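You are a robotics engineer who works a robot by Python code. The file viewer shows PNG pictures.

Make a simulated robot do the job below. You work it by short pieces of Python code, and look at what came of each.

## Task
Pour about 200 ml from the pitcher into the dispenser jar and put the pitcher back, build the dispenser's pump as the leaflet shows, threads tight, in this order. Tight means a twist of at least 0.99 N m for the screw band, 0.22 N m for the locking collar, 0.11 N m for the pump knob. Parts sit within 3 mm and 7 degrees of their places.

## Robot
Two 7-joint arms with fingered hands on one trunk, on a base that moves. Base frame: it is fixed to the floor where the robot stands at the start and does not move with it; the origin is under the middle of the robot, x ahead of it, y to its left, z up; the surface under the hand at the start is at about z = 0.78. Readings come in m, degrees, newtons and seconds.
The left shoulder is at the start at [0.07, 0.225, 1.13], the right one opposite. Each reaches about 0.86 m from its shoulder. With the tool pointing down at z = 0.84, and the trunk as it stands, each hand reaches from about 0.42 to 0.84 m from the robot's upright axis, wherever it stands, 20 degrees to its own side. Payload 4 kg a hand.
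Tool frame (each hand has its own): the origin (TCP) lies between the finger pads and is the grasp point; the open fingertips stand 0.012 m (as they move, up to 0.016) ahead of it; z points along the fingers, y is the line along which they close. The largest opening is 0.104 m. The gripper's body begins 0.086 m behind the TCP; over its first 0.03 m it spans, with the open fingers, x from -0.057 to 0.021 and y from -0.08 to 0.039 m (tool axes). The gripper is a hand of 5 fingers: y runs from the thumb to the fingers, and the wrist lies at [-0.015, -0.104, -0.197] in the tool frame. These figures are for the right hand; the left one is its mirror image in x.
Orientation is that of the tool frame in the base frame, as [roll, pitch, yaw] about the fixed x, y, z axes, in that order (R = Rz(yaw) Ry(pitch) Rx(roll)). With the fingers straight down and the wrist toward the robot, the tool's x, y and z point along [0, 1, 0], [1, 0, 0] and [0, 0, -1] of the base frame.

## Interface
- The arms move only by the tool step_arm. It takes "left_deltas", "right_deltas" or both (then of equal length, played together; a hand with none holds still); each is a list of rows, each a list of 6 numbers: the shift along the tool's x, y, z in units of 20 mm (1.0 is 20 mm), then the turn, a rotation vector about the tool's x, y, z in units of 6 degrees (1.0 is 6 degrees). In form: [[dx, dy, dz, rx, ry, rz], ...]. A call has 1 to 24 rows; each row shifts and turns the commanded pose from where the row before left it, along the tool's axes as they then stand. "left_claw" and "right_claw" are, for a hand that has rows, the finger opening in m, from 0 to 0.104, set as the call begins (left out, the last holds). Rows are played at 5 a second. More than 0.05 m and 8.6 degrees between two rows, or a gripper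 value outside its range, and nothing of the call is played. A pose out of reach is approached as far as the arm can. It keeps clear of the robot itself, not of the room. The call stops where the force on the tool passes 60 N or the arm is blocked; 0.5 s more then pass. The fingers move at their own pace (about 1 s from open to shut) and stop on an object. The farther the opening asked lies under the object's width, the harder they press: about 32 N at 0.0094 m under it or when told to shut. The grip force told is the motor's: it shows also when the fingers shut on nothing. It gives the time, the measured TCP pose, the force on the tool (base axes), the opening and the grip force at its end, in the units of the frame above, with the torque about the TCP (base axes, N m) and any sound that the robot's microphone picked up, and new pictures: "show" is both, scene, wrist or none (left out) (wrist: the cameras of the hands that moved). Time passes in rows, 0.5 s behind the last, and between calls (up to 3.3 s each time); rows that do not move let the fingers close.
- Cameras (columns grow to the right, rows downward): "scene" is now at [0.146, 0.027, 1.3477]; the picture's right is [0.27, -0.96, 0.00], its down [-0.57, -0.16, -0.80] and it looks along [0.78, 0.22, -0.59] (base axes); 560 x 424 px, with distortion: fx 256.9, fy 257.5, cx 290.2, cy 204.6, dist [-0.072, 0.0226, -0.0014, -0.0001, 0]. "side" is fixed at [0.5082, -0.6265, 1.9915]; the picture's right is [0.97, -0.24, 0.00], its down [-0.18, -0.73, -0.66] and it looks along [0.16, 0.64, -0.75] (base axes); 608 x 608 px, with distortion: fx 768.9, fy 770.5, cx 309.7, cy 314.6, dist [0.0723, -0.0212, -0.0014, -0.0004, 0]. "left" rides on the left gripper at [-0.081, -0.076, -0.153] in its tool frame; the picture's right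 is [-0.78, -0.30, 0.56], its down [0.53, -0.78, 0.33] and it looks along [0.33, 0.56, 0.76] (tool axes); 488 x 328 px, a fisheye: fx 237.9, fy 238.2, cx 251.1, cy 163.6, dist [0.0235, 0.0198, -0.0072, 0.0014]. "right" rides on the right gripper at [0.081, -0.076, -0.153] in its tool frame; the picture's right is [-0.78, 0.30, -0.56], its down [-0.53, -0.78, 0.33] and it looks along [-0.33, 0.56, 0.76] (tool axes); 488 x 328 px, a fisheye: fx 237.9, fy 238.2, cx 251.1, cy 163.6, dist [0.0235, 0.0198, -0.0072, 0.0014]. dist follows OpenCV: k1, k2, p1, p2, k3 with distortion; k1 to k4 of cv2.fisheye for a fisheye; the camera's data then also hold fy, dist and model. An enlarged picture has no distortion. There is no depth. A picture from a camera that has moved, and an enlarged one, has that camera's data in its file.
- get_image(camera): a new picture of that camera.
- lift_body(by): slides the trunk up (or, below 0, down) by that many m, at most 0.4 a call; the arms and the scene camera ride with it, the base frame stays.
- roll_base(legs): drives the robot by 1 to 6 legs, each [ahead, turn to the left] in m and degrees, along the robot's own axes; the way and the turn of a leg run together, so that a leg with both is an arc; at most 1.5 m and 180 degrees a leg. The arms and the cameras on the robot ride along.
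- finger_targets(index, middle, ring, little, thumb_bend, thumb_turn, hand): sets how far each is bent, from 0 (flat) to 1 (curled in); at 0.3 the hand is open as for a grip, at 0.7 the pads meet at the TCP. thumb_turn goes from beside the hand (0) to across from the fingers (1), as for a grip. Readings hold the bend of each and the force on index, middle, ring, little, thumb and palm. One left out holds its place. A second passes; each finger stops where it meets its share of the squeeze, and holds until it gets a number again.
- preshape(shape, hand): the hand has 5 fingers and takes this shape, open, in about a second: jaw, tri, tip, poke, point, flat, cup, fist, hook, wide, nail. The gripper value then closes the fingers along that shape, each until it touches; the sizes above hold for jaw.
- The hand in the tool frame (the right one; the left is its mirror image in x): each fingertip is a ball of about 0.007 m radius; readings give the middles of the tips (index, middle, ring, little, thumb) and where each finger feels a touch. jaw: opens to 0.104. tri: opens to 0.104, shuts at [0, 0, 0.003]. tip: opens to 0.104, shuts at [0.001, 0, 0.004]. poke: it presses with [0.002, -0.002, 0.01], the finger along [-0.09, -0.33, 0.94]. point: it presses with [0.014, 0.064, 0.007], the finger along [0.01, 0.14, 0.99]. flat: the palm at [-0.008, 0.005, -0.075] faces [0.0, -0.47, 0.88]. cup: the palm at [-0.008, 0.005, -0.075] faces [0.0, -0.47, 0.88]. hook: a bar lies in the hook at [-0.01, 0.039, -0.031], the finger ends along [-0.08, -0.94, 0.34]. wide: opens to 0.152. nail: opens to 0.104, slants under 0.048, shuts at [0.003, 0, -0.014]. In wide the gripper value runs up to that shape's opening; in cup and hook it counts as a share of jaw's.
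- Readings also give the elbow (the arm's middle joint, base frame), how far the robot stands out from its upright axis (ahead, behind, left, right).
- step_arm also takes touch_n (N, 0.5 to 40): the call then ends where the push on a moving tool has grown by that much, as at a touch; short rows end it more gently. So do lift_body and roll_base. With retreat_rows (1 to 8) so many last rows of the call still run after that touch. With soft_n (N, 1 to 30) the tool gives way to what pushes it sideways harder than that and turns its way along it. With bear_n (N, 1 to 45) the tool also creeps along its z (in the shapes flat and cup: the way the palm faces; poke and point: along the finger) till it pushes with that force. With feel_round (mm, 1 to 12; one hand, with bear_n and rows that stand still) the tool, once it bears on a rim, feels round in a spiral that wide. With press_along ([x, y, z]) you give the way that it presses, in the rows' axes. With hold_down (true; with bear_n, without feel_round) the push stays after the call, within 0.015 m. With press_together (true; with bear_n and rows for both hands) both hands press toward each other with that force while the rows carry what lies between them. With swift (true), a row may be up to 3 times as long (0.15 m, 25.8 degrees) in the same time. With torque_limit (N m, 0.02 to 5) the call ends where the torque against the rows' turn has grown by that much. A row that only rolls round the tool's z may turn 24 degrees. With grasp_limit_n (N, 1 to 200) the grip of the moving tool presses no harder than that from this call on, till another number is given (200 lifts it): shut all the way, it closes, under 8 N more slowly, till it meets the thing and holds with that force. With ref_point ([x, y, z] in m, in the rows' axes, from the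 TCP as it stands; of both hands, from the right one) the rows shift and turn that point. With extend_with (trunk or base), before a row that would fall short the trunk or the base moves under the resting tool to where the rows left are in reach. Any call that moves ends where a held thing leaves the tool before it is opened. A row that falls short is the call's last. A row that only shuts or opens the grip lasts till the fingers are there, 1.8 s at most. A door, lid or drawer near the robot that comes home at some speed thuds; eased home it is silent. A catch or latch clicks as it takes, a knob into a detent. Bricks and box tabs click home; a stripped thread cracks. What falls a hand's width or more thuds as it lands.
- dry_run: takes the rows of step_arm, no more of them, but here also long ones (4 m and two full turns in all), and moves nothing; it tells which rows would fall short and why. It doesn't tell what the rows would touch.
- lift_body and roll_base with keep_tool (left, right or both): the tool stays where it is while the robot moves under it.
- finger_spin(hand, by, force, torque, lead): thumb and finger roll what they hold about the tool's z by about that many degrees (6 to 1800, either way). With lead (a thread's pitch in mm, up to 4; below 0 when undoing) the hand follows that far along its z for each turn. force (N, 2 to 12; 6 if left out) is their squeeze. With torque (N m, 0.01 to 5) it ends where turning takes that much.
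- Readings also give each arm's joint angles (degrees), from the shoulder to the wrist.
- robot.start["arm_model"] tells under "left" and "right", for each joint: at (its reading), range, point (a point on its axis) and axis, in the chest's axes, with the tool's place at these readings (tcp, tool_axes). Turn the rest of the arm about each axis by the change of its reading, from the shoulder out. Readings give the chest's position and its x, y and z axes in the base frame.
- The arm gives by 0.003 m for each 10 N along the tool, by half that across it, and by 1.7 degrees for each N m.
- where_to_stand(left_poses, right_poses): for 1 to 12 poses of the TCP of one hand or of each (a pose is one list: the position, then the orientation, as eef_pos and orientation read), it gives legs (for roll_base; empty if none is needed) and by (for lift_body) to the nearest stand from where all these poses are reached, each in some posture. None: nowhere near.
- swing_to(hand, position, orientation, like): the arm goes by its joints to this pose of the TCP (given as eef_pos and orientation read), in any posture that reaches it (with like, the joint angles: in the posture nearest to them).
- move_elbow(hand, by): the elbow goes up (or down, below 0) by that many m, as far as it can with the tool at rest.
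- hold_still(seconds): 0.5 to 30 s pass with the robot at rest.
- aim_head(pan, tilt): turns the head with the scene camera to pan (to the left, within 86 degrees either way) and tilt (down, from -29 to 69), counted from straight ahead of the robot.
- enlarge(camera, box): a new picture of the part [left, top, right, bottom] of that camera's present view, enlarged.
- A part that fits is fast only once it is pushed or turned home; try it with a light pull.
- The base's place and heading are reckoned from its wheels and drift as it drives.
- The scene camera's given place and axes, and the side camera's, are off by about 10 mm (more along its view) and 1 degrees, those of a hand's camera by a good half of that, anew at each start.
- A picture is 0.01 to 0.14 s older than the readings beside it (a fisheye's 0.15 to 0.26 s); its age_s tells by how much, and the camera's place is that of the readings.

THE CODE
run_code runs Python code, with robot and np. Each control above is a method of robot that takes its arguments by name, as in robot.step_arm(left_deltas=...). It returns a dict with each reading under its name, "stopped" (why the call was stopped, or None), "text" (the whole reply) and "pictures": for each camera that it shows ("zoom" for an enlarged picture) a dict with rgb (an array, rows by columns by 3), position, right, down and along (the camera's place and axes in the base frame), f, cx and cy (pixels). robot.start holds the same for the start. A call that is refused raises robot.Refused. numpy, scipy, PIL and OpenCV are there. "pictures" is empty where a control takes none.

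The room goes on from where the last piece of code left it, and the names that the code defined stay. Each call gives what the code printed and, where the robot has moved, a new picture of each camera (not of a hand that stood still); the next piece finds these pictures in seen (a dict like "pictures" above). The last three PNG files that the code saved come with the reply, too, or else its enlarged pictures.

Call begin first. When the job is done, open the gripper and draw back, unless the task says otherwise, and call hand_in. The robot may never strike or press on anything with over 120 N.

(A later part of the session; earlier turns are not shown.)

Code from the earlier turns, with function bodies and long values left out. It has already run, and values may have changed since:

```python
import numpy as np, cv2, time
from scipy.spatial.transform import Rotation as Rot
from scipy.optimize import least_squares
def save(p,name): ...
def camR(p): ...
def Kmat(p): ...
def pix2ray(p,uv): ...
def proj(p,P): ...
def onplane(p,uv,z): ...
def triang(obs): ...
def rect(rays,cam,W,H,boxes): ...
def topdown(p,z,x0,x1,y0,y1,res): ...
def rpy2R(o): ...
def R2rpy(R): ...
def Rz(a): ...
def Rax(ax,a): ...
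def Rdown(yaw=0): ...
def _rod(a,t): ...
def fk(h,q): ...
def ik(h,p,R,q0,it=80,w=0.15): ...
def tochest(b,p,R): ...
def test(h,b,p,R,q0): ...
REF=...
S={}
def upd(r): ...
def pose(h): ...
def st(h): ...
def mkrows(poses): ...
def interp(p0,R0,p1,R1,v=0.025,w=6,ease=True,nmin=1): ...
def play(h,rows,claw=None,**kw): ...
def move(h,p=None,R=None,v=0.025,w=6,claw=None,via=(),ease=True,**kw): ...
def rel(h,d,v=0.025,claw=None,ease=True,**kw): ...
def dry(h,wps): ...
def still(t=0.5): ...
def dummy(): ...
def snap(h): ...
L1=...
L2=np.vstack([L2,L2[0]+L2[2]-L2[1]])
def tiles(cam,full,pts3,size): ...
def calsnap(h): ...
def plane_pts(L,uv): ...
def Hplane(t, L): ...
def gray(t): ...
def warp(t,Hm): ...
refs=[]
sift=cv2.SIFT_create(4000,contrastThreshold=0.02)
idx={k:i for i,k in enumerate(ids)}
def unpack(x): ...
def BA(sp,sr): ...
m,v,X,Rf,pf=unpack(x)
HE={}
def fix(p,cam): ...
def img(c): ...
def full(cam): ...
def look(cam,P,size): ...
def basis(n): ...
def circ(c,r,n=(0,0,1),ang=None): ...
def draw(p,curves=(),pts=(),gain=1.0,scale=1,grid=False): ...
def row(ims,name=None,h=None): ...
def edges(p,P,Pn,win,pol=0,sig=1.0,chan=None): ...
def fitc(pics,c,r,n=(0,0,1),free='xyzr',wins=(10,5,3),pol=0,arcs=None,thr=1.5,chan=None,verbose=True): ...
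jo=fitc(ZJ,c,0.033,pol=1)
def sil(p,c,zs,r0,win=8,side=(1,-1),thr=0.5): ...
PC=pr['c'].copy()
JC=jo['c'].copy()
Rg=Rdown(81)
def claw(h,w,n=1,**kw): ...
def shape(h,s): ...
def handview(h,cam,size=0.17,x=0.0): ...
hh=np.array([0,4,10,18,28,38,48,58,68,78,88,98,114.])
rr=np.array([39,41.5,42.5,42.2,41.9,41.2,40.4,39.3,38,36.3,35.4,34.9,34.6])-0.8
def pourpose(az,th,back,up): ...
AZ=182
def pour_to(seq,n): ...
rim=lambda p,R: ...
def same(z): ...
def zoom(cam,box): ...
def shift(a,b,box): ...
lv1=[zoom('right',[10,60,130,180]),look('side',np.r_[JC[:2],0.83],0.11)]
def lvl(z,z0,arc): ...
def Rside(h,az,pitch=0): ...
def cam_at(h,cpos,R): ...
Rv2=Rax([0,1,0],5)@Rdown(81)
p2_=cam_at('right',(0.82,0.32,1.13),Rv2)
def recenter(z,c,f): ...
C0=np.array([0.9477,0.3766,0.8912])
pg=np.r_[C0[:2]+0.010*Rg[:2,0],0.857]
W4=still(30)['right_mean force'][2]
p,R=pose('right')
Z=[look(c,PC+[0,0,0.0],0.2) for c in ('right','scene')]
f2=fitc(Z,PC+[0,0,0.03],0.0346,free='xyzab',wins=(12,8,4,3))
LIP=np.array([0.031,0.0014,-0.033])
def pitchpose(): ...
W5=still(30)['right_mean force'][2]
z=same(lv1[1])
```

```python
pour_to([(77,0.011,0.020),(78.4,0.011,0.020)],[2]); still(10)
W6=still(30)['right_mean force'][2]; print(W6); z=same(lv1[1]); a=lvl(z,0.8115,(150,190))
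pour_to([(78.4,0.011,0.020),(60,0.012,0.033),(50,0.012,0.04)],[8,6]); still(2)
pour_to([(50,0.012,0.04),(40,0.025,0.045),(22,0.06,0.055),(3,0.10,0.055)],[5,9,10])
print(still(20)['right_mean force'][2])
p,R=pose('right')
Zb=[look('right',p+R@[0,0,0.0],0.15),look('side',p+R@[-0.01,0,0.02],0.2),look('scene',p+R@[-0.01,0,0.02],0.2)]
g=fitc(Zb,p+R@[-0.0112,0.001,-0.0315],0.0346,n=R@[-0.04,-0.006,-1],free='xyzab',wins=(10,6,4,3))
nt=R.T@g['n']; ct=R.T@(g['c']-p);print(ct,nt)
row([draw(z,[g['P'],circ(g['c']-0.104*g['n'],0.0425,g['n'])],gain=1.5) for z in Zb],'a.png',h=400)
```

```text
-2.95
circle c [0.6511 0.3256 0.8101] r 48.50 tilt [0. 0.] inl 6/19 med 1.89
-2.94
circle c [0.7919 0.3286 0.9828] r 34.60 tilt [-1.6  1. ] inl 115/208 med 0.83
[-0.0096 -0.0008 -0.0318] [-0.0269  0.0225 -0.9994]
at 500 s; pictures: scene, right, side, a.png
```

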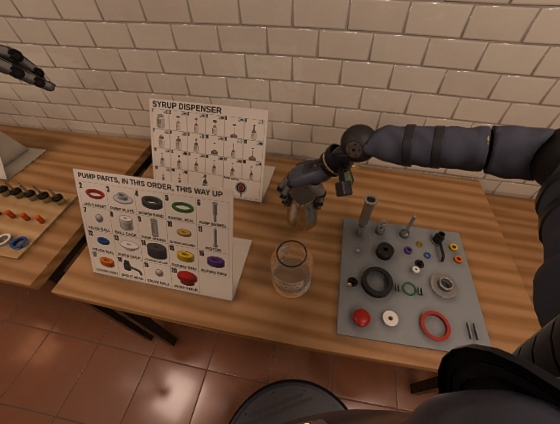

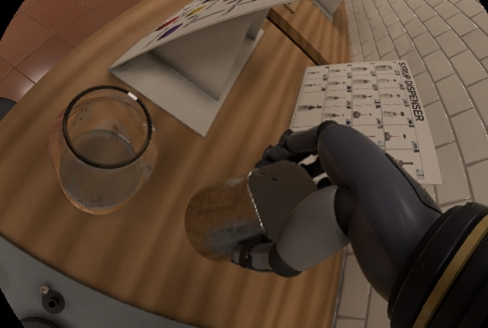

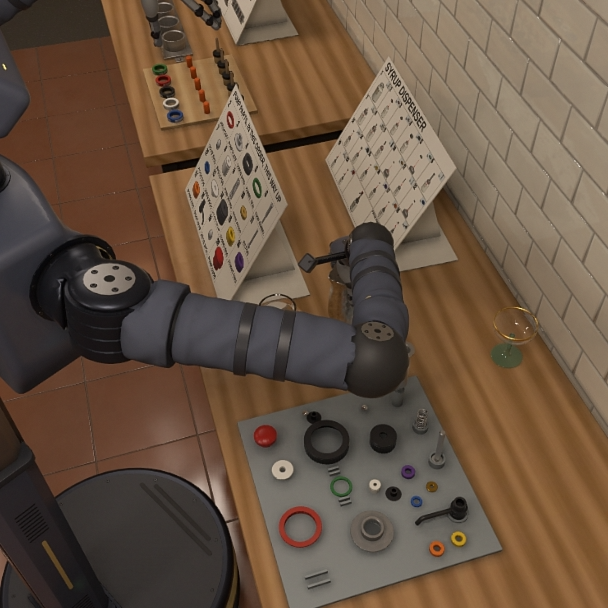

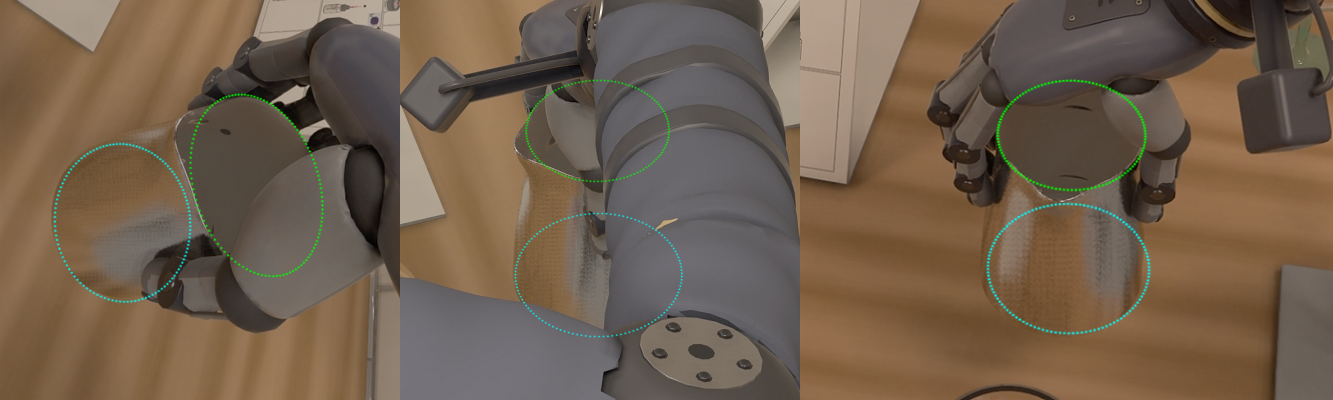

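```python
nt=np.array([-0.035,0.0,-1]);nt/=np.linalg.norm(nt);ct=np.array([-0.0105,0.0005,-0.0317])
v_=Rg@nt; Rs=Rot.from_rotvec(np.cross(v_,[0,0,1])).as_matrix()@Rg
ps=np.array([0.9495,0.378,0.891])-Rs@ct
rel('right',[0,0,0.03],v=0.01); upd(robot.lift_body(by=-0.07))
move('right',ps+[0,0,0.02],Rs,v=0.009,w=2)
r=rel('right',[0,0,-0.028],v=0.002,ease=False,touch_n=4.0); st('right'); print(ps, still(2)['right_mean force'])
if r['stopped']:
    rel('right',[0,0,-0.0007]); claw('right',0.104,6)
    rel('right',[0,0,0.08],v=0.01); move('right',p2_-[0,0.015,0],Rv2,v=0.015); still()
    z=look('right',PC+[0,0,-0.03],0.12); f_=fitc(z,C0,0.0346,free='xy',wins=(14,4,2),pol=0,arcs=[(70,290)])
    row([draw(z,[f_['P']]+[circ(np.r_[f_['c'][:2],0.777+h_/1000],(np.interp(h_,hh,rr))/1000) for h_ in (19,26)],gain=1.8,scale=2)[150:850,150:850]],'a.png')
```

```text
STOPPED: stopped in row 14 (right hand): the force on the tool changed by as much as was asked; the commanded pose now lies on the row's line, as far along as the tool got
right pos [0.9414, 0.3801, 0.8586] rpy [-179.8, 2.2, 171.2] F [-0.4, 0.8, -2.2] M [-0.04, 0.01, 0.03] w 0.0557 g 31.8 ff [17.4, 9.1, 5.0, 0.0, 29.8, 0.0] q [74.5, 35.6, -87.9, 52.3, 108.0, -45.9, -44.2] t 511.0
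[0.9402 0.379  0.859 ] [0.0, -0.15, -1.42]
circle c [0.9497 0.378  0.8912] r 34.60 tilt [0. 0.] inl 61/61 med 0.23
at 525 s; pictures: scene, right, left, side, a.png
```

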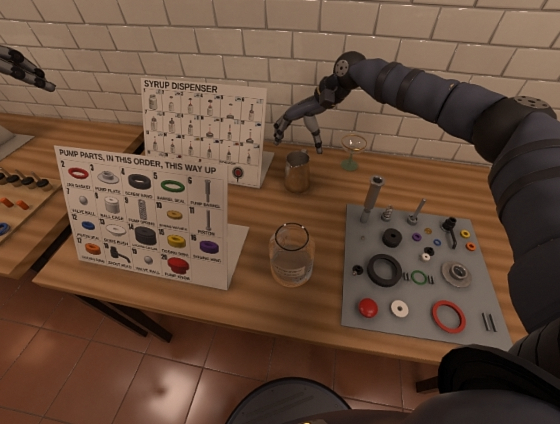

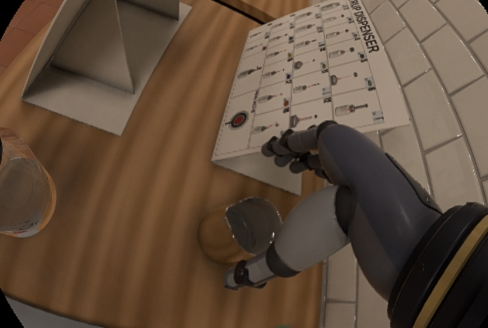

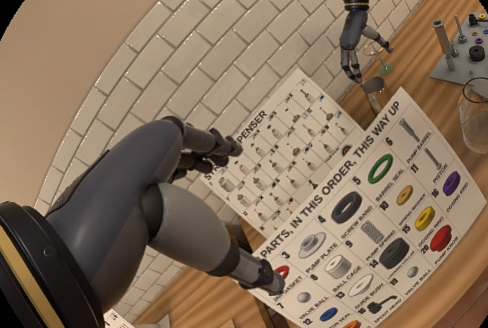

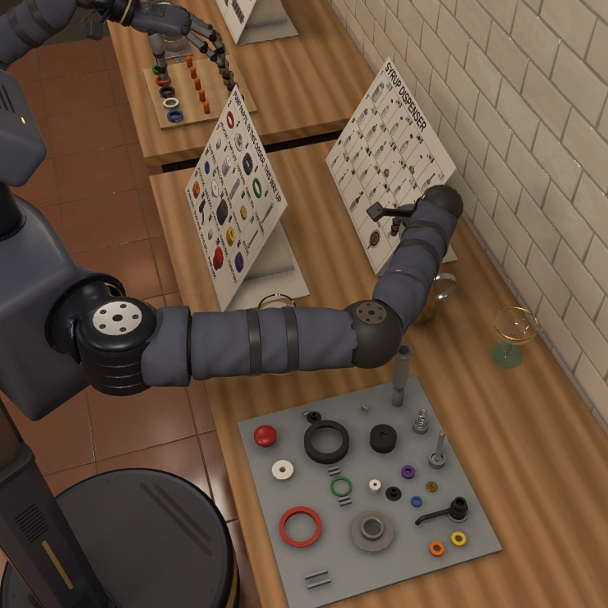

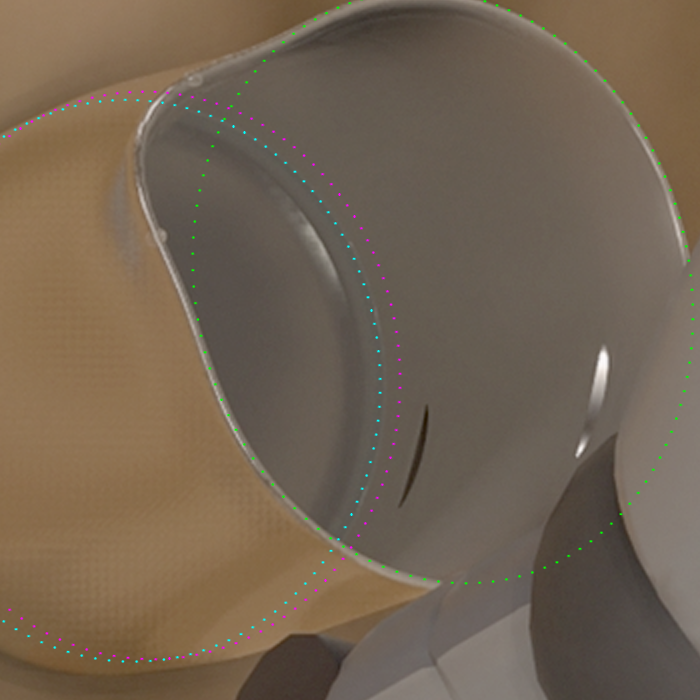

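```python
rel('right',[0,0,0.08]); move('right',(0.78,0.25,1.15),Rdown(50)); upd(robot.lift_body(by=0.04))
r=upd(robot.roll_base(legs=[[0,19.8],[-0.082,0],[0,-42.3]])); print(S['robot x, y, heading'],S['chest position']); st('left'); st('right')
upd(robot.aim_head(pan=0,tilt=45)); dummy()
```

```text
[0.167, 0.1508, 10.0] [0.1694, 0.1503, 1.2473]
left pos [0.6948, 0.4805, 1.2402] rpy [160.9, -5.2, 53.6] F [-1.2, -0.5, 0.5] M [-0.01, -0.01, 0.0] w 0.1036 g 0.1 ff [0.0, 0.0, 0.1, 0.0, 0.0, 0.0] q [84.6, 61.8, -56.4, 100.7, 96.8, -62.6, -10.3] t 536.3
right pos [0.7002, -0.0307, 1.1891] rpy [179.9, -0.1, 117.6] F [-0.1, 0.2, 0.2] M [-0.03, -0.04, -0.01] w 0.0943 g 0.0 ff [0.0, 0.0, 0.1, 0.0, 0.0, 0.1] q [109.5, 70.7, -85.7, 117.7, 87.3, -74.9, 31.9] t 536.3
at 538 s; pictures: scene, right, left, side, z.png
```

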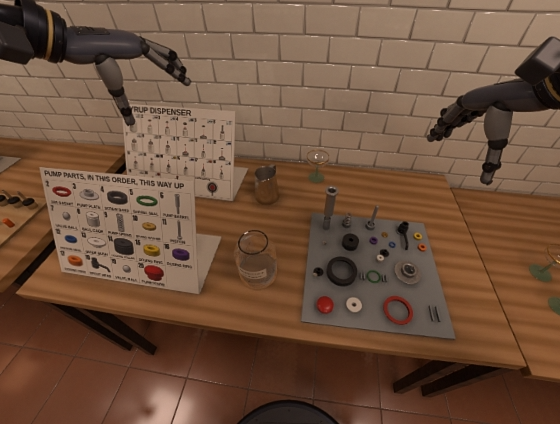

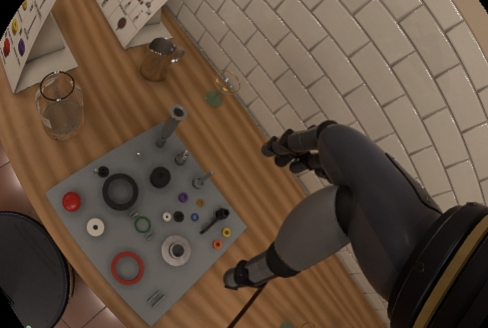

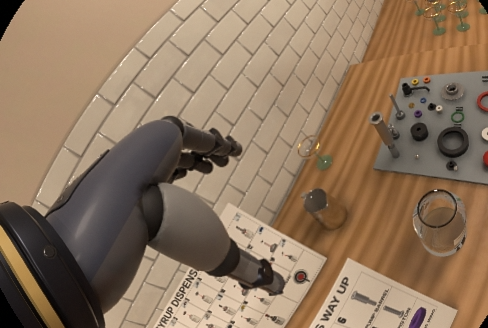

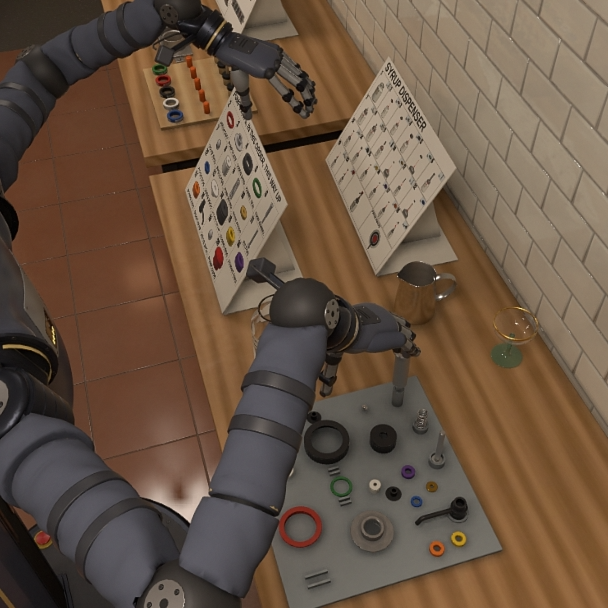

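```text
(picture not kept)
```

```python
GG=[];KD=[]
for ref in refs:
    mk=np.zeros_like(ref); mk[60:-60,60:-60]=255
    GG.append(cv2.goodFeaturesToTrack(cv2.GaussianBlur(ref,(0,0),2),70,0.03,55,mask=mk,blockSize=21).reshape(-1,2).round().astype(int)); KD.append(sift.detectAndCompute(ref,None))
XL=X.copy(); IDX=dict(idx)
def leafobs(ts,li):
    L=(L1,L2)[li];ref=refs[li];kr,dr=KD[li];out=[]
    for t in ts:
        H0=Hplane(t,L); g,m=warp(t,H0); k,d=sift.detectAndCompute(g,m)
        if d is None or len(k)<15: continue
        ms=[a for a,b in cv2.BFMatcher().knnMatch(d,dr,k=2) if a.distance<0.8*b.distance]
        ms=[a for a in ms if np.hypot(*(np.array(k[a.queryIdx].pt)-kr[a.trainIdx].pt))<160]
        if len(ms)<15: continue
        Hh,inl=cv2.findHomography(np.float32([kr[a.trainIdx].pt for a in ms]),np.float32([k[a.queryIdx].pt for a in ms]),cv2.RANSAC,2.5)
        if Hh is None or inl.sum()<14: continue
        H1=H0@Hh; g,m=warp(t,H1)
        for gi,(x,y) in enumerate(GG[li]):
            a=26;b=32
            if li*100+gi not in IDX or m[y-b:y+b+1,x-b:x+b+1].min()==0: continue
            cc=cv2.matchTemplate(cv2.GaussianBlur(g[y-b:y+b+1,x-b:x+b+1],(0,0),1.2),cv2.GaussianBlur(ref[y-a:y+a+1,x-a:x+a+1],(0,0),1.2),cv2.TM_CCOEFF_NORMED)
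            _,mx,_,(i,j)=cv2.minMaxLoc(cc)
            if mx<0.88 or min(i,j)==0 or max(i,j)==cc.shape[0]-1: continue
            dx=0.5*(cc[j,i-1]-cc[j,i+1])/(cc[j,i-1]-2*cc[j,i]+cc[j,i+1]);dy=0.5*(cc[j-1,i]-cc[j+1,i])/(cc[j-1,i]-2*cc[j,i]+cc[j+1,i])
            q=H1@[x+i-(b-a)+dx,y+j-(b-a)+dy,1];q=q[:2]/q[2]
            out.append(np.r_[XL[IDX[li*100+gi]],(q[0]-t['cx'])/t['f'],(q[1]-t['cy'])/t['f'],t['f']])
    return out
def localize(cam):
    p=full(cam); sz=110 if cam=='scene' else 170
    o=np.array(leafobs(tiles(cam,p,L1,sz),0)+leafobs(tiles(cam,p,L2,sz),1))
    if len(o)<25: print('few',len(o)); return None
    R0=camR(p)
    def res(x):
        c=(o[:,:3]-p['position']-x[:3])@(Rot.from_rotvec(x[3:]).as_matrix()@R0); return ((c[:,:2]/c[:,2:]-o[:,3:5])*o[:,5:]).ravel()
    x=least_squares(res,np.zeros(6),x_scale=0.001).x; x=least_squares(res,x,loss='cauchy',f_scale=0.3,x_scale=0.001).x
    dR=Rot.from_rotvec(x[3:]).as_matrix(); dj=p['position']+x[:3]+dR@(JC-p['position'])-JC
    print(cam,len(o),'dpos',np.round(x[:3]*1000,2),'drot',np.round(np.degrees(x[3:]),3),'at jar',np.round(dj*1000,2),'med %.3f'%np.median(abs(res(x))))
    return dict(cam=cam,p=p['position'],x=x,dj=dj)
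LOC=[localize('scene'),localize('left')]
MV=[]
def matviews(cam,sz=0.15,ctrs=((0.63,0.11),(0.63,-0.01),(0.65,-0.11),(0.76,0.11),(0.76,-0.01),(0.77,-0.11),(0.86,0.09),(0.85,-0.02),(0.84,-0.11))):
    return [look(cam,(x_,y_,0.79),sz) for x_,y_ in ctrs]
for pp,RR in (((0.72,0.25,1.13),Rdown(40)),((0.70,0.28,1.12),Rdown(70)),((0.66,0.2,1.10),Rax([0.5,-1,0],25)@Rdown(45))):
    move('right',pp,RR,v=0.035); still(); LOC.append(localize('right'))
dummy()
```

```text
scene 368 dpos [ 0.21 -0.29 -0.1 ] drot [-0.002  0.015 -0.098] at jar [ 0.34 -0.88 -0.2 ] med 0.029
left 196 dpos [ 0.44 -0.55 -0.7 ] drot [-0.03   0.069 -0.047] at jar [-0.2  -0.86 -0.75] med 0.034
right 227 dpos [1.41 0.98 0.59] drot [ 0.001 -0.11  -0.242] at jar [2.36 0.77 0.69] med 0.038
right 240 dpos [-0.63  0.45  1.26] drot [ 0.014 -0.107 -0.291] at jar [0.48 0.23 1.39] med 0.044
right 254 dpos [0.45 0.92 0.87] drot [-0.008  0.043 -0.151] at jar [0.63 0.46 0.73] med 0.032
at 566 s; pictures: scene, right, side, z.png
```

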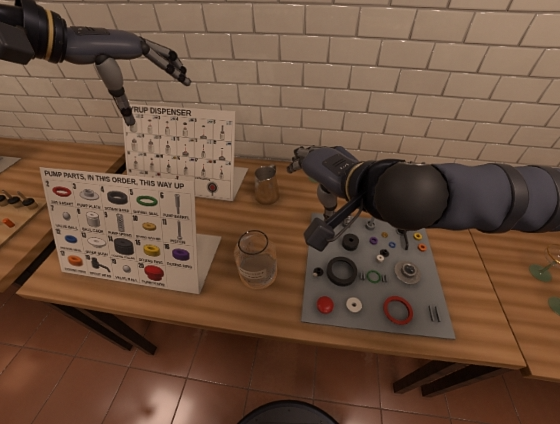

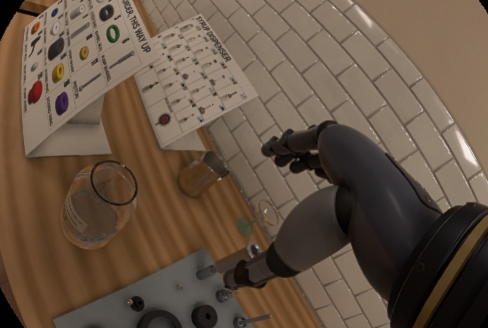

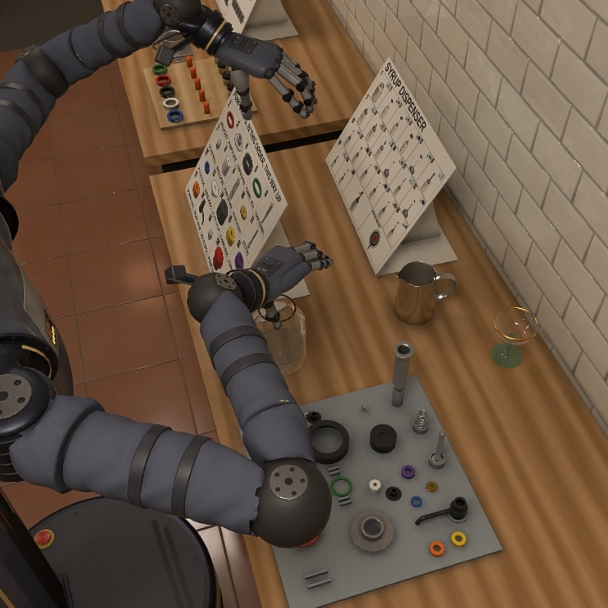

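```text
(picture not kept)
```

```python
SM=fix(REF['mat'],'side')
px={'gasket':((142,430),0.787),'plate':((299,431),0.803),'band':((199,243),0.80),'green':((231,345),0.783),'barrel':((367,48),0.953),'ballA':((281,176),0.785),'ballB':((152,188),0.785),'cage':((304,341),0.795),'spring':((407,185),0.835),'washer':((428,344),0.783),'piston':((450,228),0.885),'blue':((394,376),0.784),'bush':((104,309),0.79),'collar':((323,235),0.805),'yellow':((485,455),0.788),'purple':((376,311),0.788),'orange':((437,477),0.788),'head':((488,378),0.82),'knob':((66,235),0.80)}
PP={k:onplane(SM,u,z) for k,(u,z) in px.items()}
for k in PP: print(k,PP[k])
move('right',(0.70,-0.05,0.93),Rdown(10),via=[((0.68,0.0,1.08),Rdown(20))],v=0.035); still(); st('right')
V1={k:look('right',PP[k]-[0,0,0.005],s) for k,s in (('gasket',0.09),('plate',0.09),('band',0.1),('green',0.06),('bush',0.06),('knob',0.06),('cage',0.05),('collar',0.07))}
ims=[draw(z,gain=1.5) for z in V1.values()]
save(np.vstack([row(ims[:4],h=420),row(ims[4:],h=420)]),'a.png')
```

```text
gasket [ 0.6088 -0.0413  0.787 ]
plate [ 0.7238 -0.0782  0.803 ]
band [0.6911 0.1041 0.8   ]
green [0.6954 0.0153 0.783 ]
barrel [0.8412 0.1548 0.953 ]
ballA [0.7793 0.162  0.785 ]
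ballB [0.6676 0.1767 0.785 ]
cage [ 0.751  -0.0014  0.795 ]
spring [0.8667 0.0961 0.835 ]
washer [ 0.8497 -0.0215  0.783 ]
piston [0.8704 0.0191 0.885 ]
blue [ 0.8138 -0.0424  0.784 ]
bush [0.6021 0.0679 0.79  ]
collar [0.7923 0.084  0.805 ]
yellow [ 0.8591 -0.124   0.788 ]
purple [0.8171 0.0145 0.788 ]
orange [ 0.8175 -0.1321  0.788 ]
head [ 0.8741 -0.0784  0.82  ]
knob [0.585  0.1382 0.8   ]
right pos [0.7004, -0.0512, 0.9301] rpy [-179.9, -0.2, 100.0] F [0.1, -0.3, 0.1] M [-0.02, 0.0, -0.01] w 0.0943 g 0.1 ff [0.0, 0.0, 0.1, 0.1, 0.0, 0.0] q [76.4, 71.4, -98.3, 121.9, 39.3, -55.7, 68.7] t 571.7
at 572 s; pictures: scene, right, side, a.png
```

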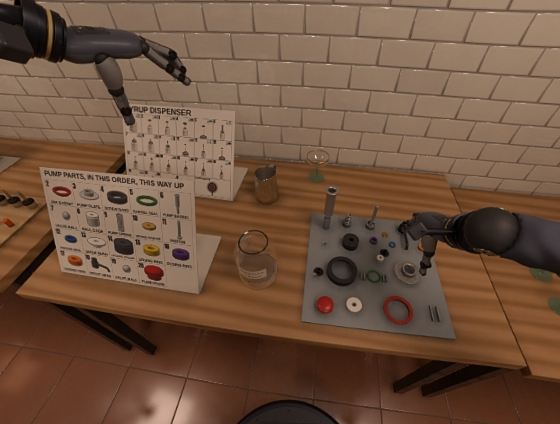

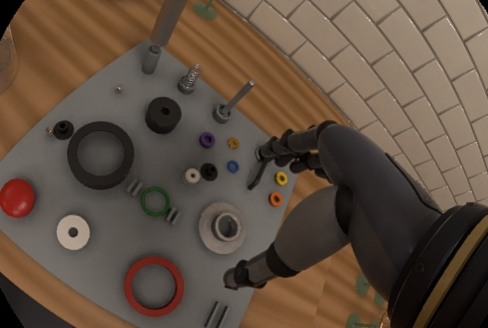

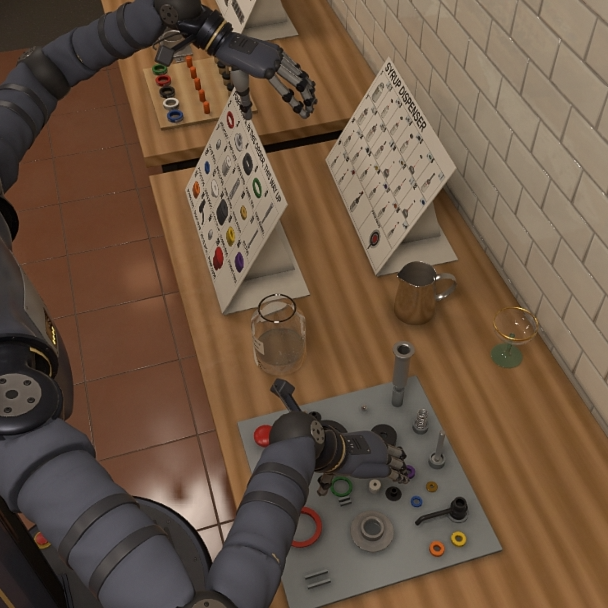

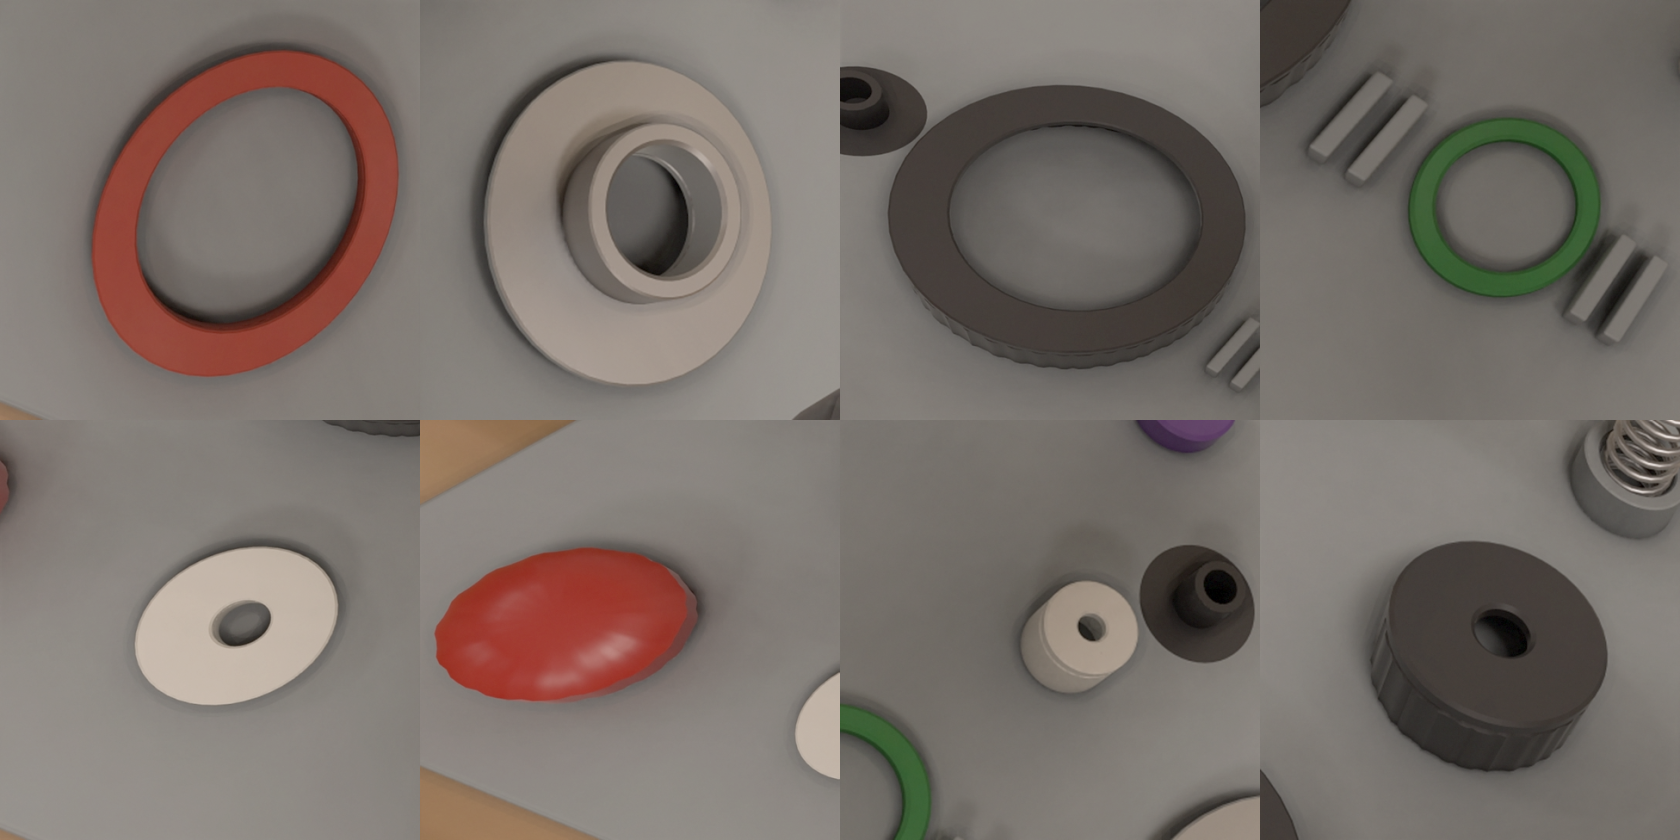

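```python
sc=full('scene'); sd=full('side')
for a,b in [((198,293),(223,315)),((222,234),(309,294)),((201,181),(287,206))]: print(triang([(sc,a),(sd,b)]))
RL=Rside('left',-42,0); pL=np.r_[JC[:2],0.862]+0.004*RL[:,2]
print(S['left_joint angles'],S['left_elbow'])
way=[((0.60,0.42,1.20),Rside('left',-35,45)),((0.62,0.35,1.13),Rside('left',-42,10)),(pL+[0,0,0.16],RL),(pL,RL)]
print(dry('left',way))
q=np.array([20,30,-30,100,10,-20,0.])
for pp,RR in way[::-1]:
    q,e,mg,pts=test('left',(0.169,0.15,10,1.25),pp,RR,q);print(np.round(q),round(e,4),round(mg),np.round(Rz(10)@pts[3]+[0.169,0.15,1.25],2))
```

```text
(array([0.5586, 0.4684, 0.7757]), [0.0020530090359888297, 0.0020530090359888544])
(array([0.7458, 0.4685, 0.7935]), [0.0029050163521621816, 0.0029050163521621487])
(array([0.7019, 0.4513, 1.0545]), [0.0027382484514257587, 0.002738248451425716])
[83.6, 61.4, -55.0, 100.7, 96.3, -63.3, -10.2] [0.3188, 0.6867, 1.2421]
left hand would fall short: row 6, 7, 8, 9, 10, 11 (row 6: joint 4 at its end (1 is at the shoulder); short by 0.051 m and 18.0 degrees; another posture of the arm reaches the last pose; with extend_with the robot looks for a place from which the rows are in reach)
left fingertips at the last pose, as now bent (base frame): [[0.695, 0.363, 0.868], [0.696, 0.363, 0.851], [0.694, 0.367, 0.834], [0.678, 0.377, 0.819], [0.616, 0.277, 0.862]]
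[-10.  16. -25.  93.  53.  16.  48.] 0.0 39 [0.15 0.46 0.93]
[-15.  -2.  -8. 123.  22. -21.  65.] 0.0 21 [0.14 0.36 0.93]
[ -3.  10.  -8. 144.   8. -58.  88.] 0.0138 0 [0.19 0.44 0.92]
[  68.   59.  -44.  144.   49. -101.  126.] 0.0022 0 [0.32 0.68 1.2 ]
at 574 s; pictures: scene, side
```

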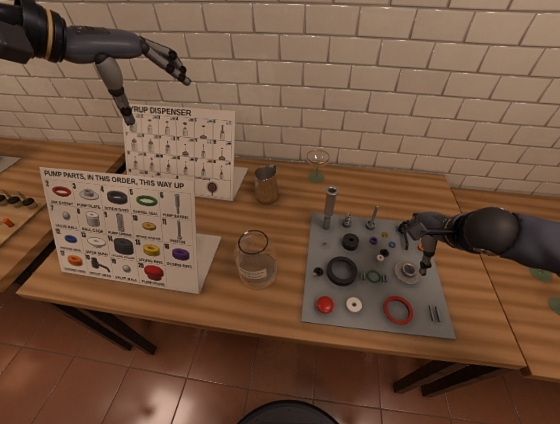

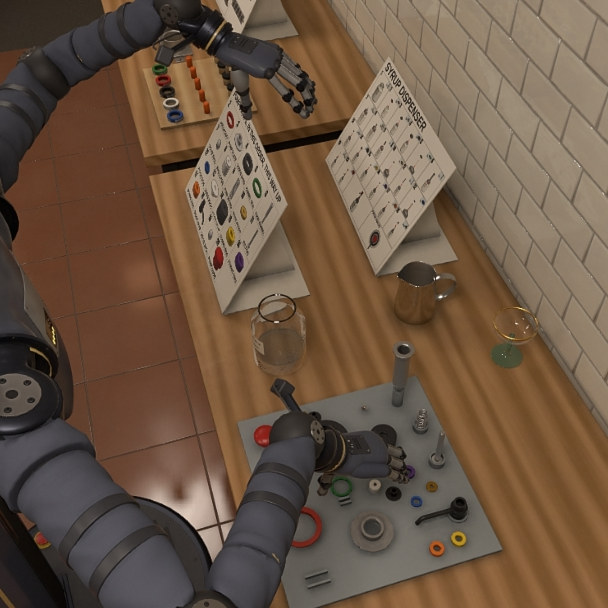

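```python
way=[((0.72,0.30,1.16),Rside('left',-45,60)),((0.72,0.28,1.08),Rside('left',-50,30)),(pL+[0,0,0.145],RL),(pL,RL)]
t=dry('left',way);print(t)
if t.startswith('every'):
    move('left',*way[1],via=way[:1],v=0.025,w=5); st('left'); print(S['left_elbow'])
dummy()
```

```text
every row is in reach
left fingertips at the last pose, as now bent (base frame): [[0.695, 0.363, 0.868], [0.697, 0.363, 0.851], [0.694, 0.366, 0.834], [0.678, 0.377, 0.819], [0.616, 0.277, 0.862]]
left pos [0.719, 0.2808, 1.0812] rpy [-179.6, 60.0, 130.4] F [-0.2, -0.7, 0.1] M [0.04, 0.02, -0.02] w 0.1036 g 0.1 ff [0.1, 0.1, 0.0, 0.0, 0.0, 0.1] q [57.6, 40.8, -69.7, 123.4, 11.1, -65.7, 135.4] t 582.5
[0.3834, 0.6198, 1.1127]
at 583 s; pictures: scene, left, side, z.png
```

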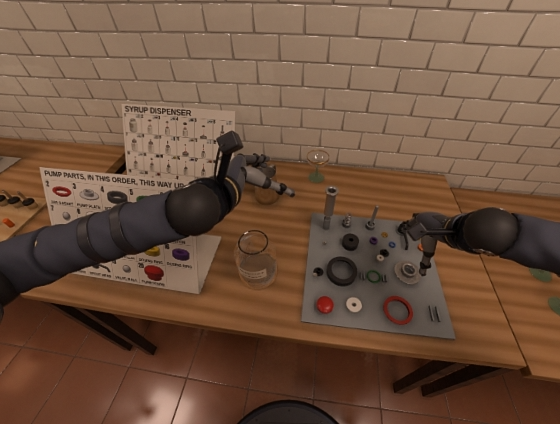

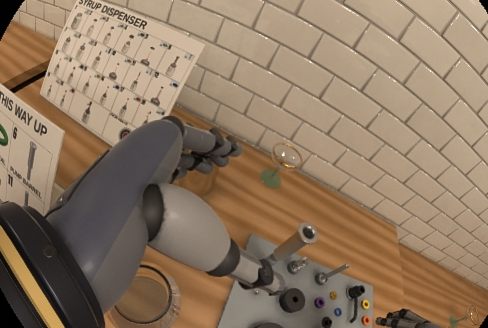

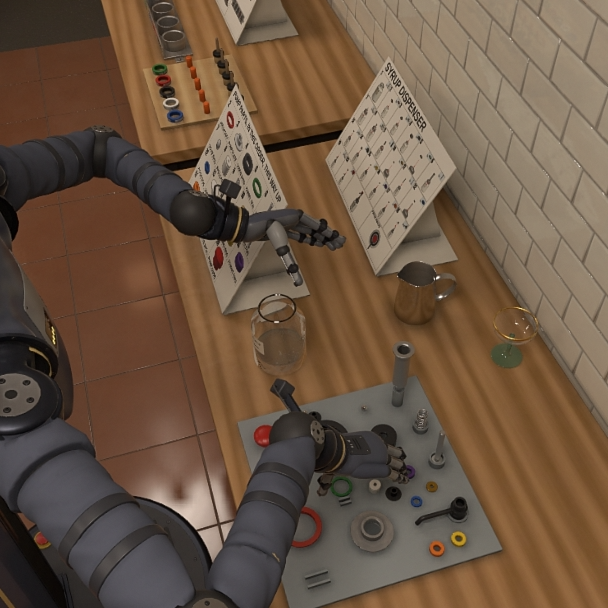

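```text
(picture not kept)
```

```python
move('left',pL+[0,0,0.145]-0.015*RL[:,2],RL,v=0.02,w=4); shape('left','wide'); claw('left',0.145,4); st('left'); print(S['left_fingertips'],S['left_elbow'])
upd(robot.move_elbow(hand='left',by=-0.06)); print(S['left_elbow'],S['left_joint angles'])
r=move('left',pL-0.015*RL[:,2],RL,v=0.01,touch_n=3); st('left'); print(S['left_elbow'])
still(); row([draw(look('left',JC,0.14),[jo['P']],gain=1.4),draw(look('scene',JC-[0,0,0.04],0.3),gain=1.4),draw(look('side',JC-[0,0,0.04],0.3),gain=1.4)],'a.png',h=460)
```

```text
left pos [0.6448, 0.3323, 1.0052] rpy [80.3, 89.9, 38.4] F [1.4, 0.6, -0.1] M [0.04, -0.02, -0.04] w 0.1444 g 0.1 ff [0.0, 0.1, 0.0, 0.1, 0.0, 0.0] q [2.4, 39.5, -42.5, 122.1, -54.8, -36.6, 173.1] t 589.4
[[-0.0057, 0.0795, -0.0107], [0.011, 0.0805, -0.0093], [0.028, 0.0796, -0.0134], [0.0453, 0.0753, -0.0344], [0.0001, -0.0801, -0.0123]] [0.187, 0.5832, 0.984]
[0.127, 0.4269, 0.928] [-14.5, 10.8, -14.4, 122.1, -6.6, -15.4, 102.7]
left pos [0.6429, 0.3335, 0.8617] rpy [62.9, 89.7, 21.1] F [0.1, -0.2, -0.1] M [0.0, -0.01, -0.03] w 0.1444 g 0.1 ff [0.0, 0.0, 0.1, 0.1, 0.0, 0.0] q [-15.0, 6.3, -12.5, 95.0, -6.6, 11.4, 99.0] t 597.4
[0.1244, 0.4024, 0.9231]
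at 598 s; pictures: scene, left, side, a.png
```

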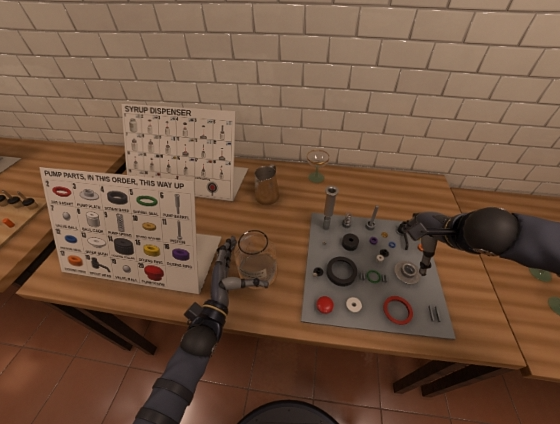

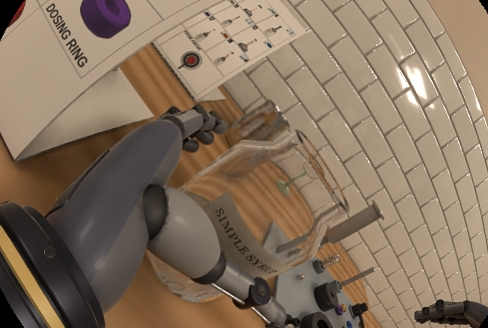

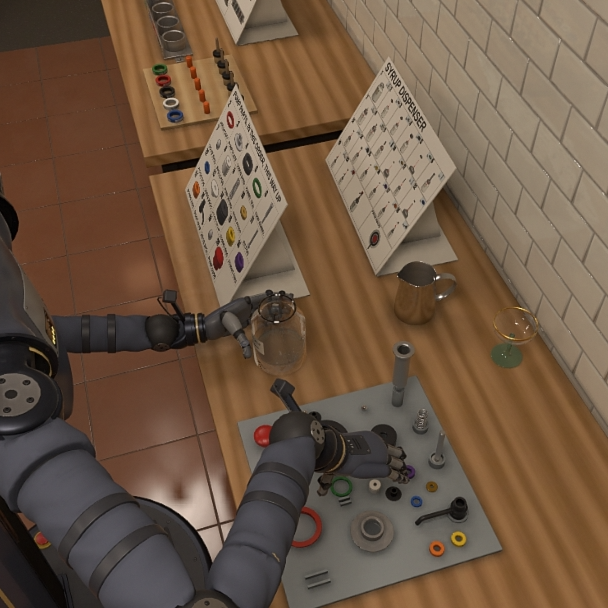

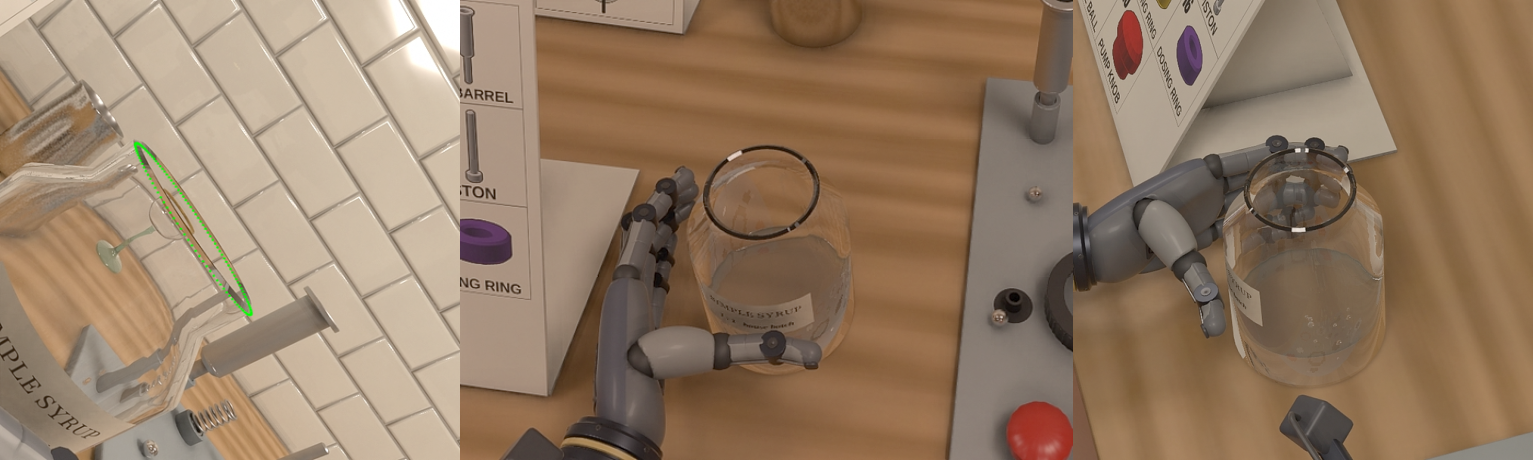

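```python
lib5=r'''
def upr(z,P,size,n=460,up=(0,0,1)):
    """reproject a picture into a camera that looks straight at P, upright; size = width in m at P"""
    o=z['position'];a=np.array(P,float)-o;D=np.linalg.norm(a);a/=D
    r=np.cross(a,up);r/=np.linalg.norm(r);d=np.cross(a,r);f=n*D/size;c=(n-1)/2
    u,v=np.meshgrid(np.arange(n),np.arange(n));rays=a+((u-c)/f)[...,None]*r+((v-c)/f)[...,None]*d
    uv=proj(z,o+rays.reshape(-1,3)).reshape(n,n,2).astype(np.float32)
    return dict(rgb=cv2.remap(z['rgb'],uv[...,0],uv[...,1],cv2.INTER_CUBIC),position=o,right=r,down=d,along=a,f=f,cx=c,cy=c,cam=z.get('cam'))
def view(cam,P,size,n=460,k=1.3): return upr(look(cam,P,size*k),P,size,n)
def ruler(im,z,P,step=0.01):
    P=np.array(P,float);z0=np.ceil((P[2]-0.2)/step)*step
    for zz in np.arange(z0,P[2]+0.2,step):
        u=proj(z,[P[0],P[1],zz])[0]
        if 8<u[1]<im.shape[0]-2: cv2.line(im,(int(round(u[0]))-3,int(round(u[1]))),(int(round(u[0]))+3,int(round(u[1]))),(255,255,0),1); cv2.line(im,(0,int(round(u[1]))),(10,int(round(u[1]))),(255,255,0),1); cv2.putText(im,'%d'%round(zz*1000),(12,int(u[1])+3),0,0.35,(255,255,0),1)
    return im
def show(zs,curves=(),name='a.png',h=None,gain=1.5,axis=None,grid=False):
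    ims=[draw(z,curves,gain=gain,grid=grid) for z in zs]
    if axis is not None: ims=[ruler(i,z,axis) for i,z in zip(ims,zs)]
    return row(ims,name,h)
'''
open('lib5.py','w').write(lib5); exec(lib5)
def three(k,s): return [V1[k],look('scene',PP[k],s*1.2),SM]
Z=three('gasket',0.09)
go=fitc(Z,PP['gasket'],0.036,wins=(10,5,3),chan=(1,-1,0),pol=-1,arcs=[(80,280)]); gi=fitc(Z,go['c'],0.027,free='r',wins=(10,5,3),chan=(1,-1,0),pol=1,arcs=[(-80,80)])
Z2=three('plate',0.09)
pn=fitc(Z2,PP['plate'],0.017,wins=(10,5,3),arcs=[(0,358)]); pf_=fitc(Z2,np.r_[pn['c'][:2],0.788],0.036,free='zr',wins=(12,5,3),arcs=[(40,140),(220,320)]); pi_=fitc(Z2[0],pn['c'],0.014,free='r',wins=(10,5,3))
Z3=three('band',0.1)
bo=fitc(Z3,PP['band'],0.041,wins=(10,5,3),pol=1,arcs=[(90,270)]); bi=fitc(Z3,bo['c'],0.029,free='xyzr',wins=(10,5,3),pol=-1,arcs=[(-90,90)])
ims=[]
for k,Zk,cv in (('gasket',Z,[go['P'],gi['P']]),('plate',Z2,[pn['P'],pf_['P'],pi_['P']]),('band',Z3,[bo['P'],bi['P']])):
    ims.append(np.vstack([draw(upr(z,PP[k]-[0,0,0.005],0.1,400),cv,gain=1.6) for z in Zk[:2]]))
row(ims,'a.png')
```

```text
circle c [ 0.6074 -0.0463  0.7963] r 35.98 tilt [0. 0.] inl 237/293 med 0.30
circle c [ 0.6074 -0.0463  0.7963] r 26.92 tilt [0. 0.] inl 200/243 med 0.25
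circle c [ 0.7246 -0.0809  0.8035] r 16.73 tilt [0. 0.] inl 286/401 med 0.56
circle c [ 0.7246 -0.0809  0.7903] r 34.22 tilt [0. 0.] inl 86/151 med 0.85
circle c [ 0.7246 -0.0809  0.8035] r 13.07 tilt [0. 0.] inl 26/64 med 1.22
circle c [0.6896 0.1002 0.8063] r 41.22 tilt [0. 0.] inl 228/261 med 0.26
circle c [0.6895 0.1    0.8079] r 29.25 tilt [0. 0.] inl 198/244 med 0.35
at 601 s; pictures: a.png
```

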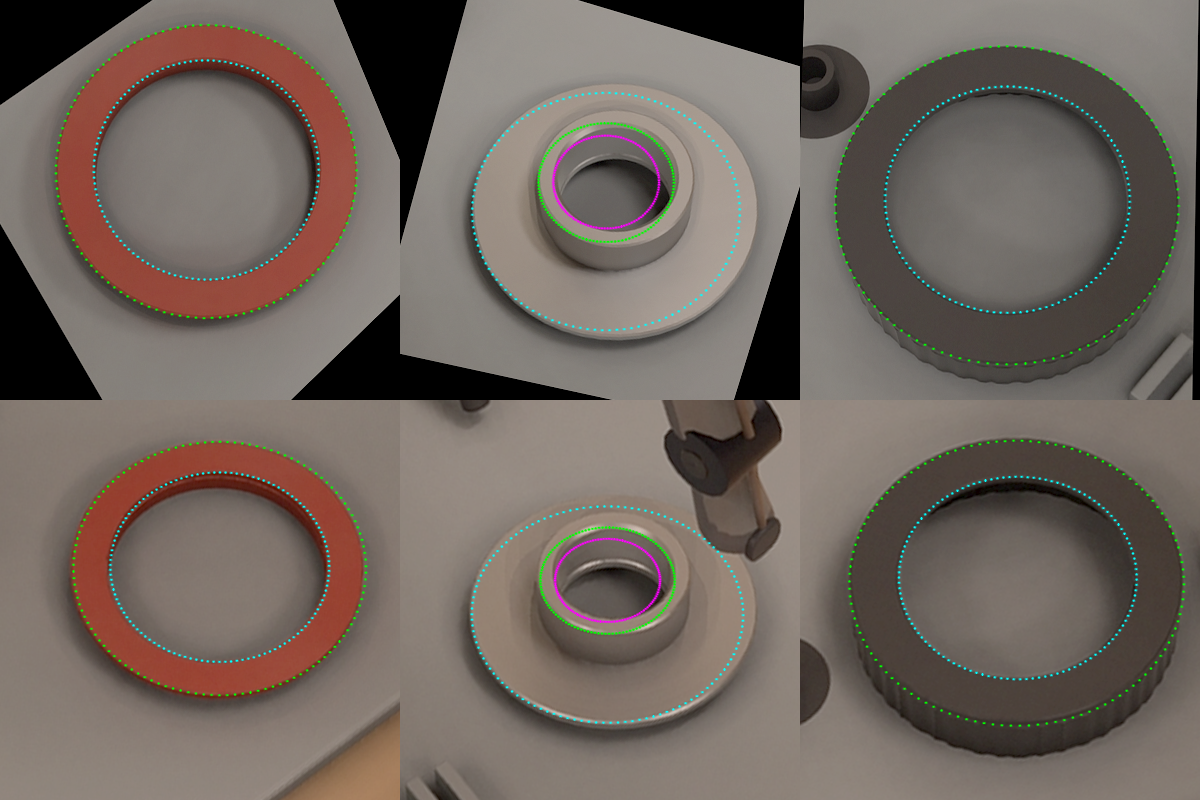

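```python
HE['right']=(np.array([0.0866,-0.0791,-0.1550]),HE['right'][1])
lib6=r'''
_fix0=fix if '_fix0' not in globals() else _fix0
def fix(p,cam):
    if cam in('left','right'):
        p=dict(p); pp,R=pose(cam); p['position']=pp+R@HE[cam][0]; p['right'],p['down'],p['along']=(R@HE[cam][1]).T; p['cam']=cam; return p
    return _fix0(p,cam)
def tips(h='right'): return np.array(S[h+'_fingertips'])
def intool(P,h='right'):
    p,R=pose(h); return R.T@(np.array(P)-p)
def fromtool(t,h='right'):
    p,R=pose(h); return p+R@np.array(t,float)
def goto(h,p,yaw,zsafe=1.02,v=0.03):
    p0,R0=pose(h); p=np.array(p,float); R=Rdown(yaw) if np.isscalar(yaw) else yaw
    via=[]
    if p0[2]<zsafe-0.002: via.append((np.r_[p0[:2],zsafe],R0))
    if p[2]<zsafe-0.002: via.append((np.r_[p[:2],zsafe],R))
    return move(h,p,R,via=via,v=v)
def setopen(h,w,n=6):
    claw(h,w,n); 
'''
open('lib6.py','w').write(lib6); exec(lib6)
shape('right','tri'); setopen('right',0.09)
GK=go['c'].copy()
goto('right',GK+[0,0,0.03],20,zsafe=0.9); still(); st('right'); print(tips())
z=look('right',GK,0.1)
f=fitc(z,GK,0.036,free='xyz',chan=(1,-1,0),pol=-1,arcs=[(80,280)]); f1=fitc(z,f['c'],0.0269,free='xyz',chan=(1,-1,0),pol=1,arcs=[(-80,80)])
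print(intool(f['c']),intool(f1['c']))
zs_=view('scene',GK,0.16)
show([upr(z,GK,0.12),zs_,view('left',GK,0.16)],[f['P'],f1['P']])
```

```text
right pos [0.607, -0.0475, 0.8261] rpy [179.8, 0.0, 109.8] F [-0.4, -0.1, -0.6] M [0.03, 0.0, 0.02] w 0.0888 g 0.1 ff [0.1, 0.0, 0.0, 0.1, 0.0, 0.0] q [57.4, 73.0, -103.9, 125.8, 9.6, -46.3, 80.3] t 609.0
[[ 0.0091  0.0517  0.0039]
 [-0.01    0.0514  0.004 ]
 [-0.0244 -0.0073 -0.0547]
 [-0.0365 -0.0081 -0.0617]
 [ 0.     -0.0527  0.0027]]
circle c [ 0.6082 -0.0466  0.7972] r 36.00 tilt [0. 0.] inl 101/101 med 0.01
circle c [ 0.608  -0.0466  0.7973] r 26.90 tilt [0. 0.] inl 75/79 med 0.24
[0.0004 0.0013 0.029 ] [0.0005 0.0012 0.0288]
at 609 s; pictures: scene, right, side, a.png
```

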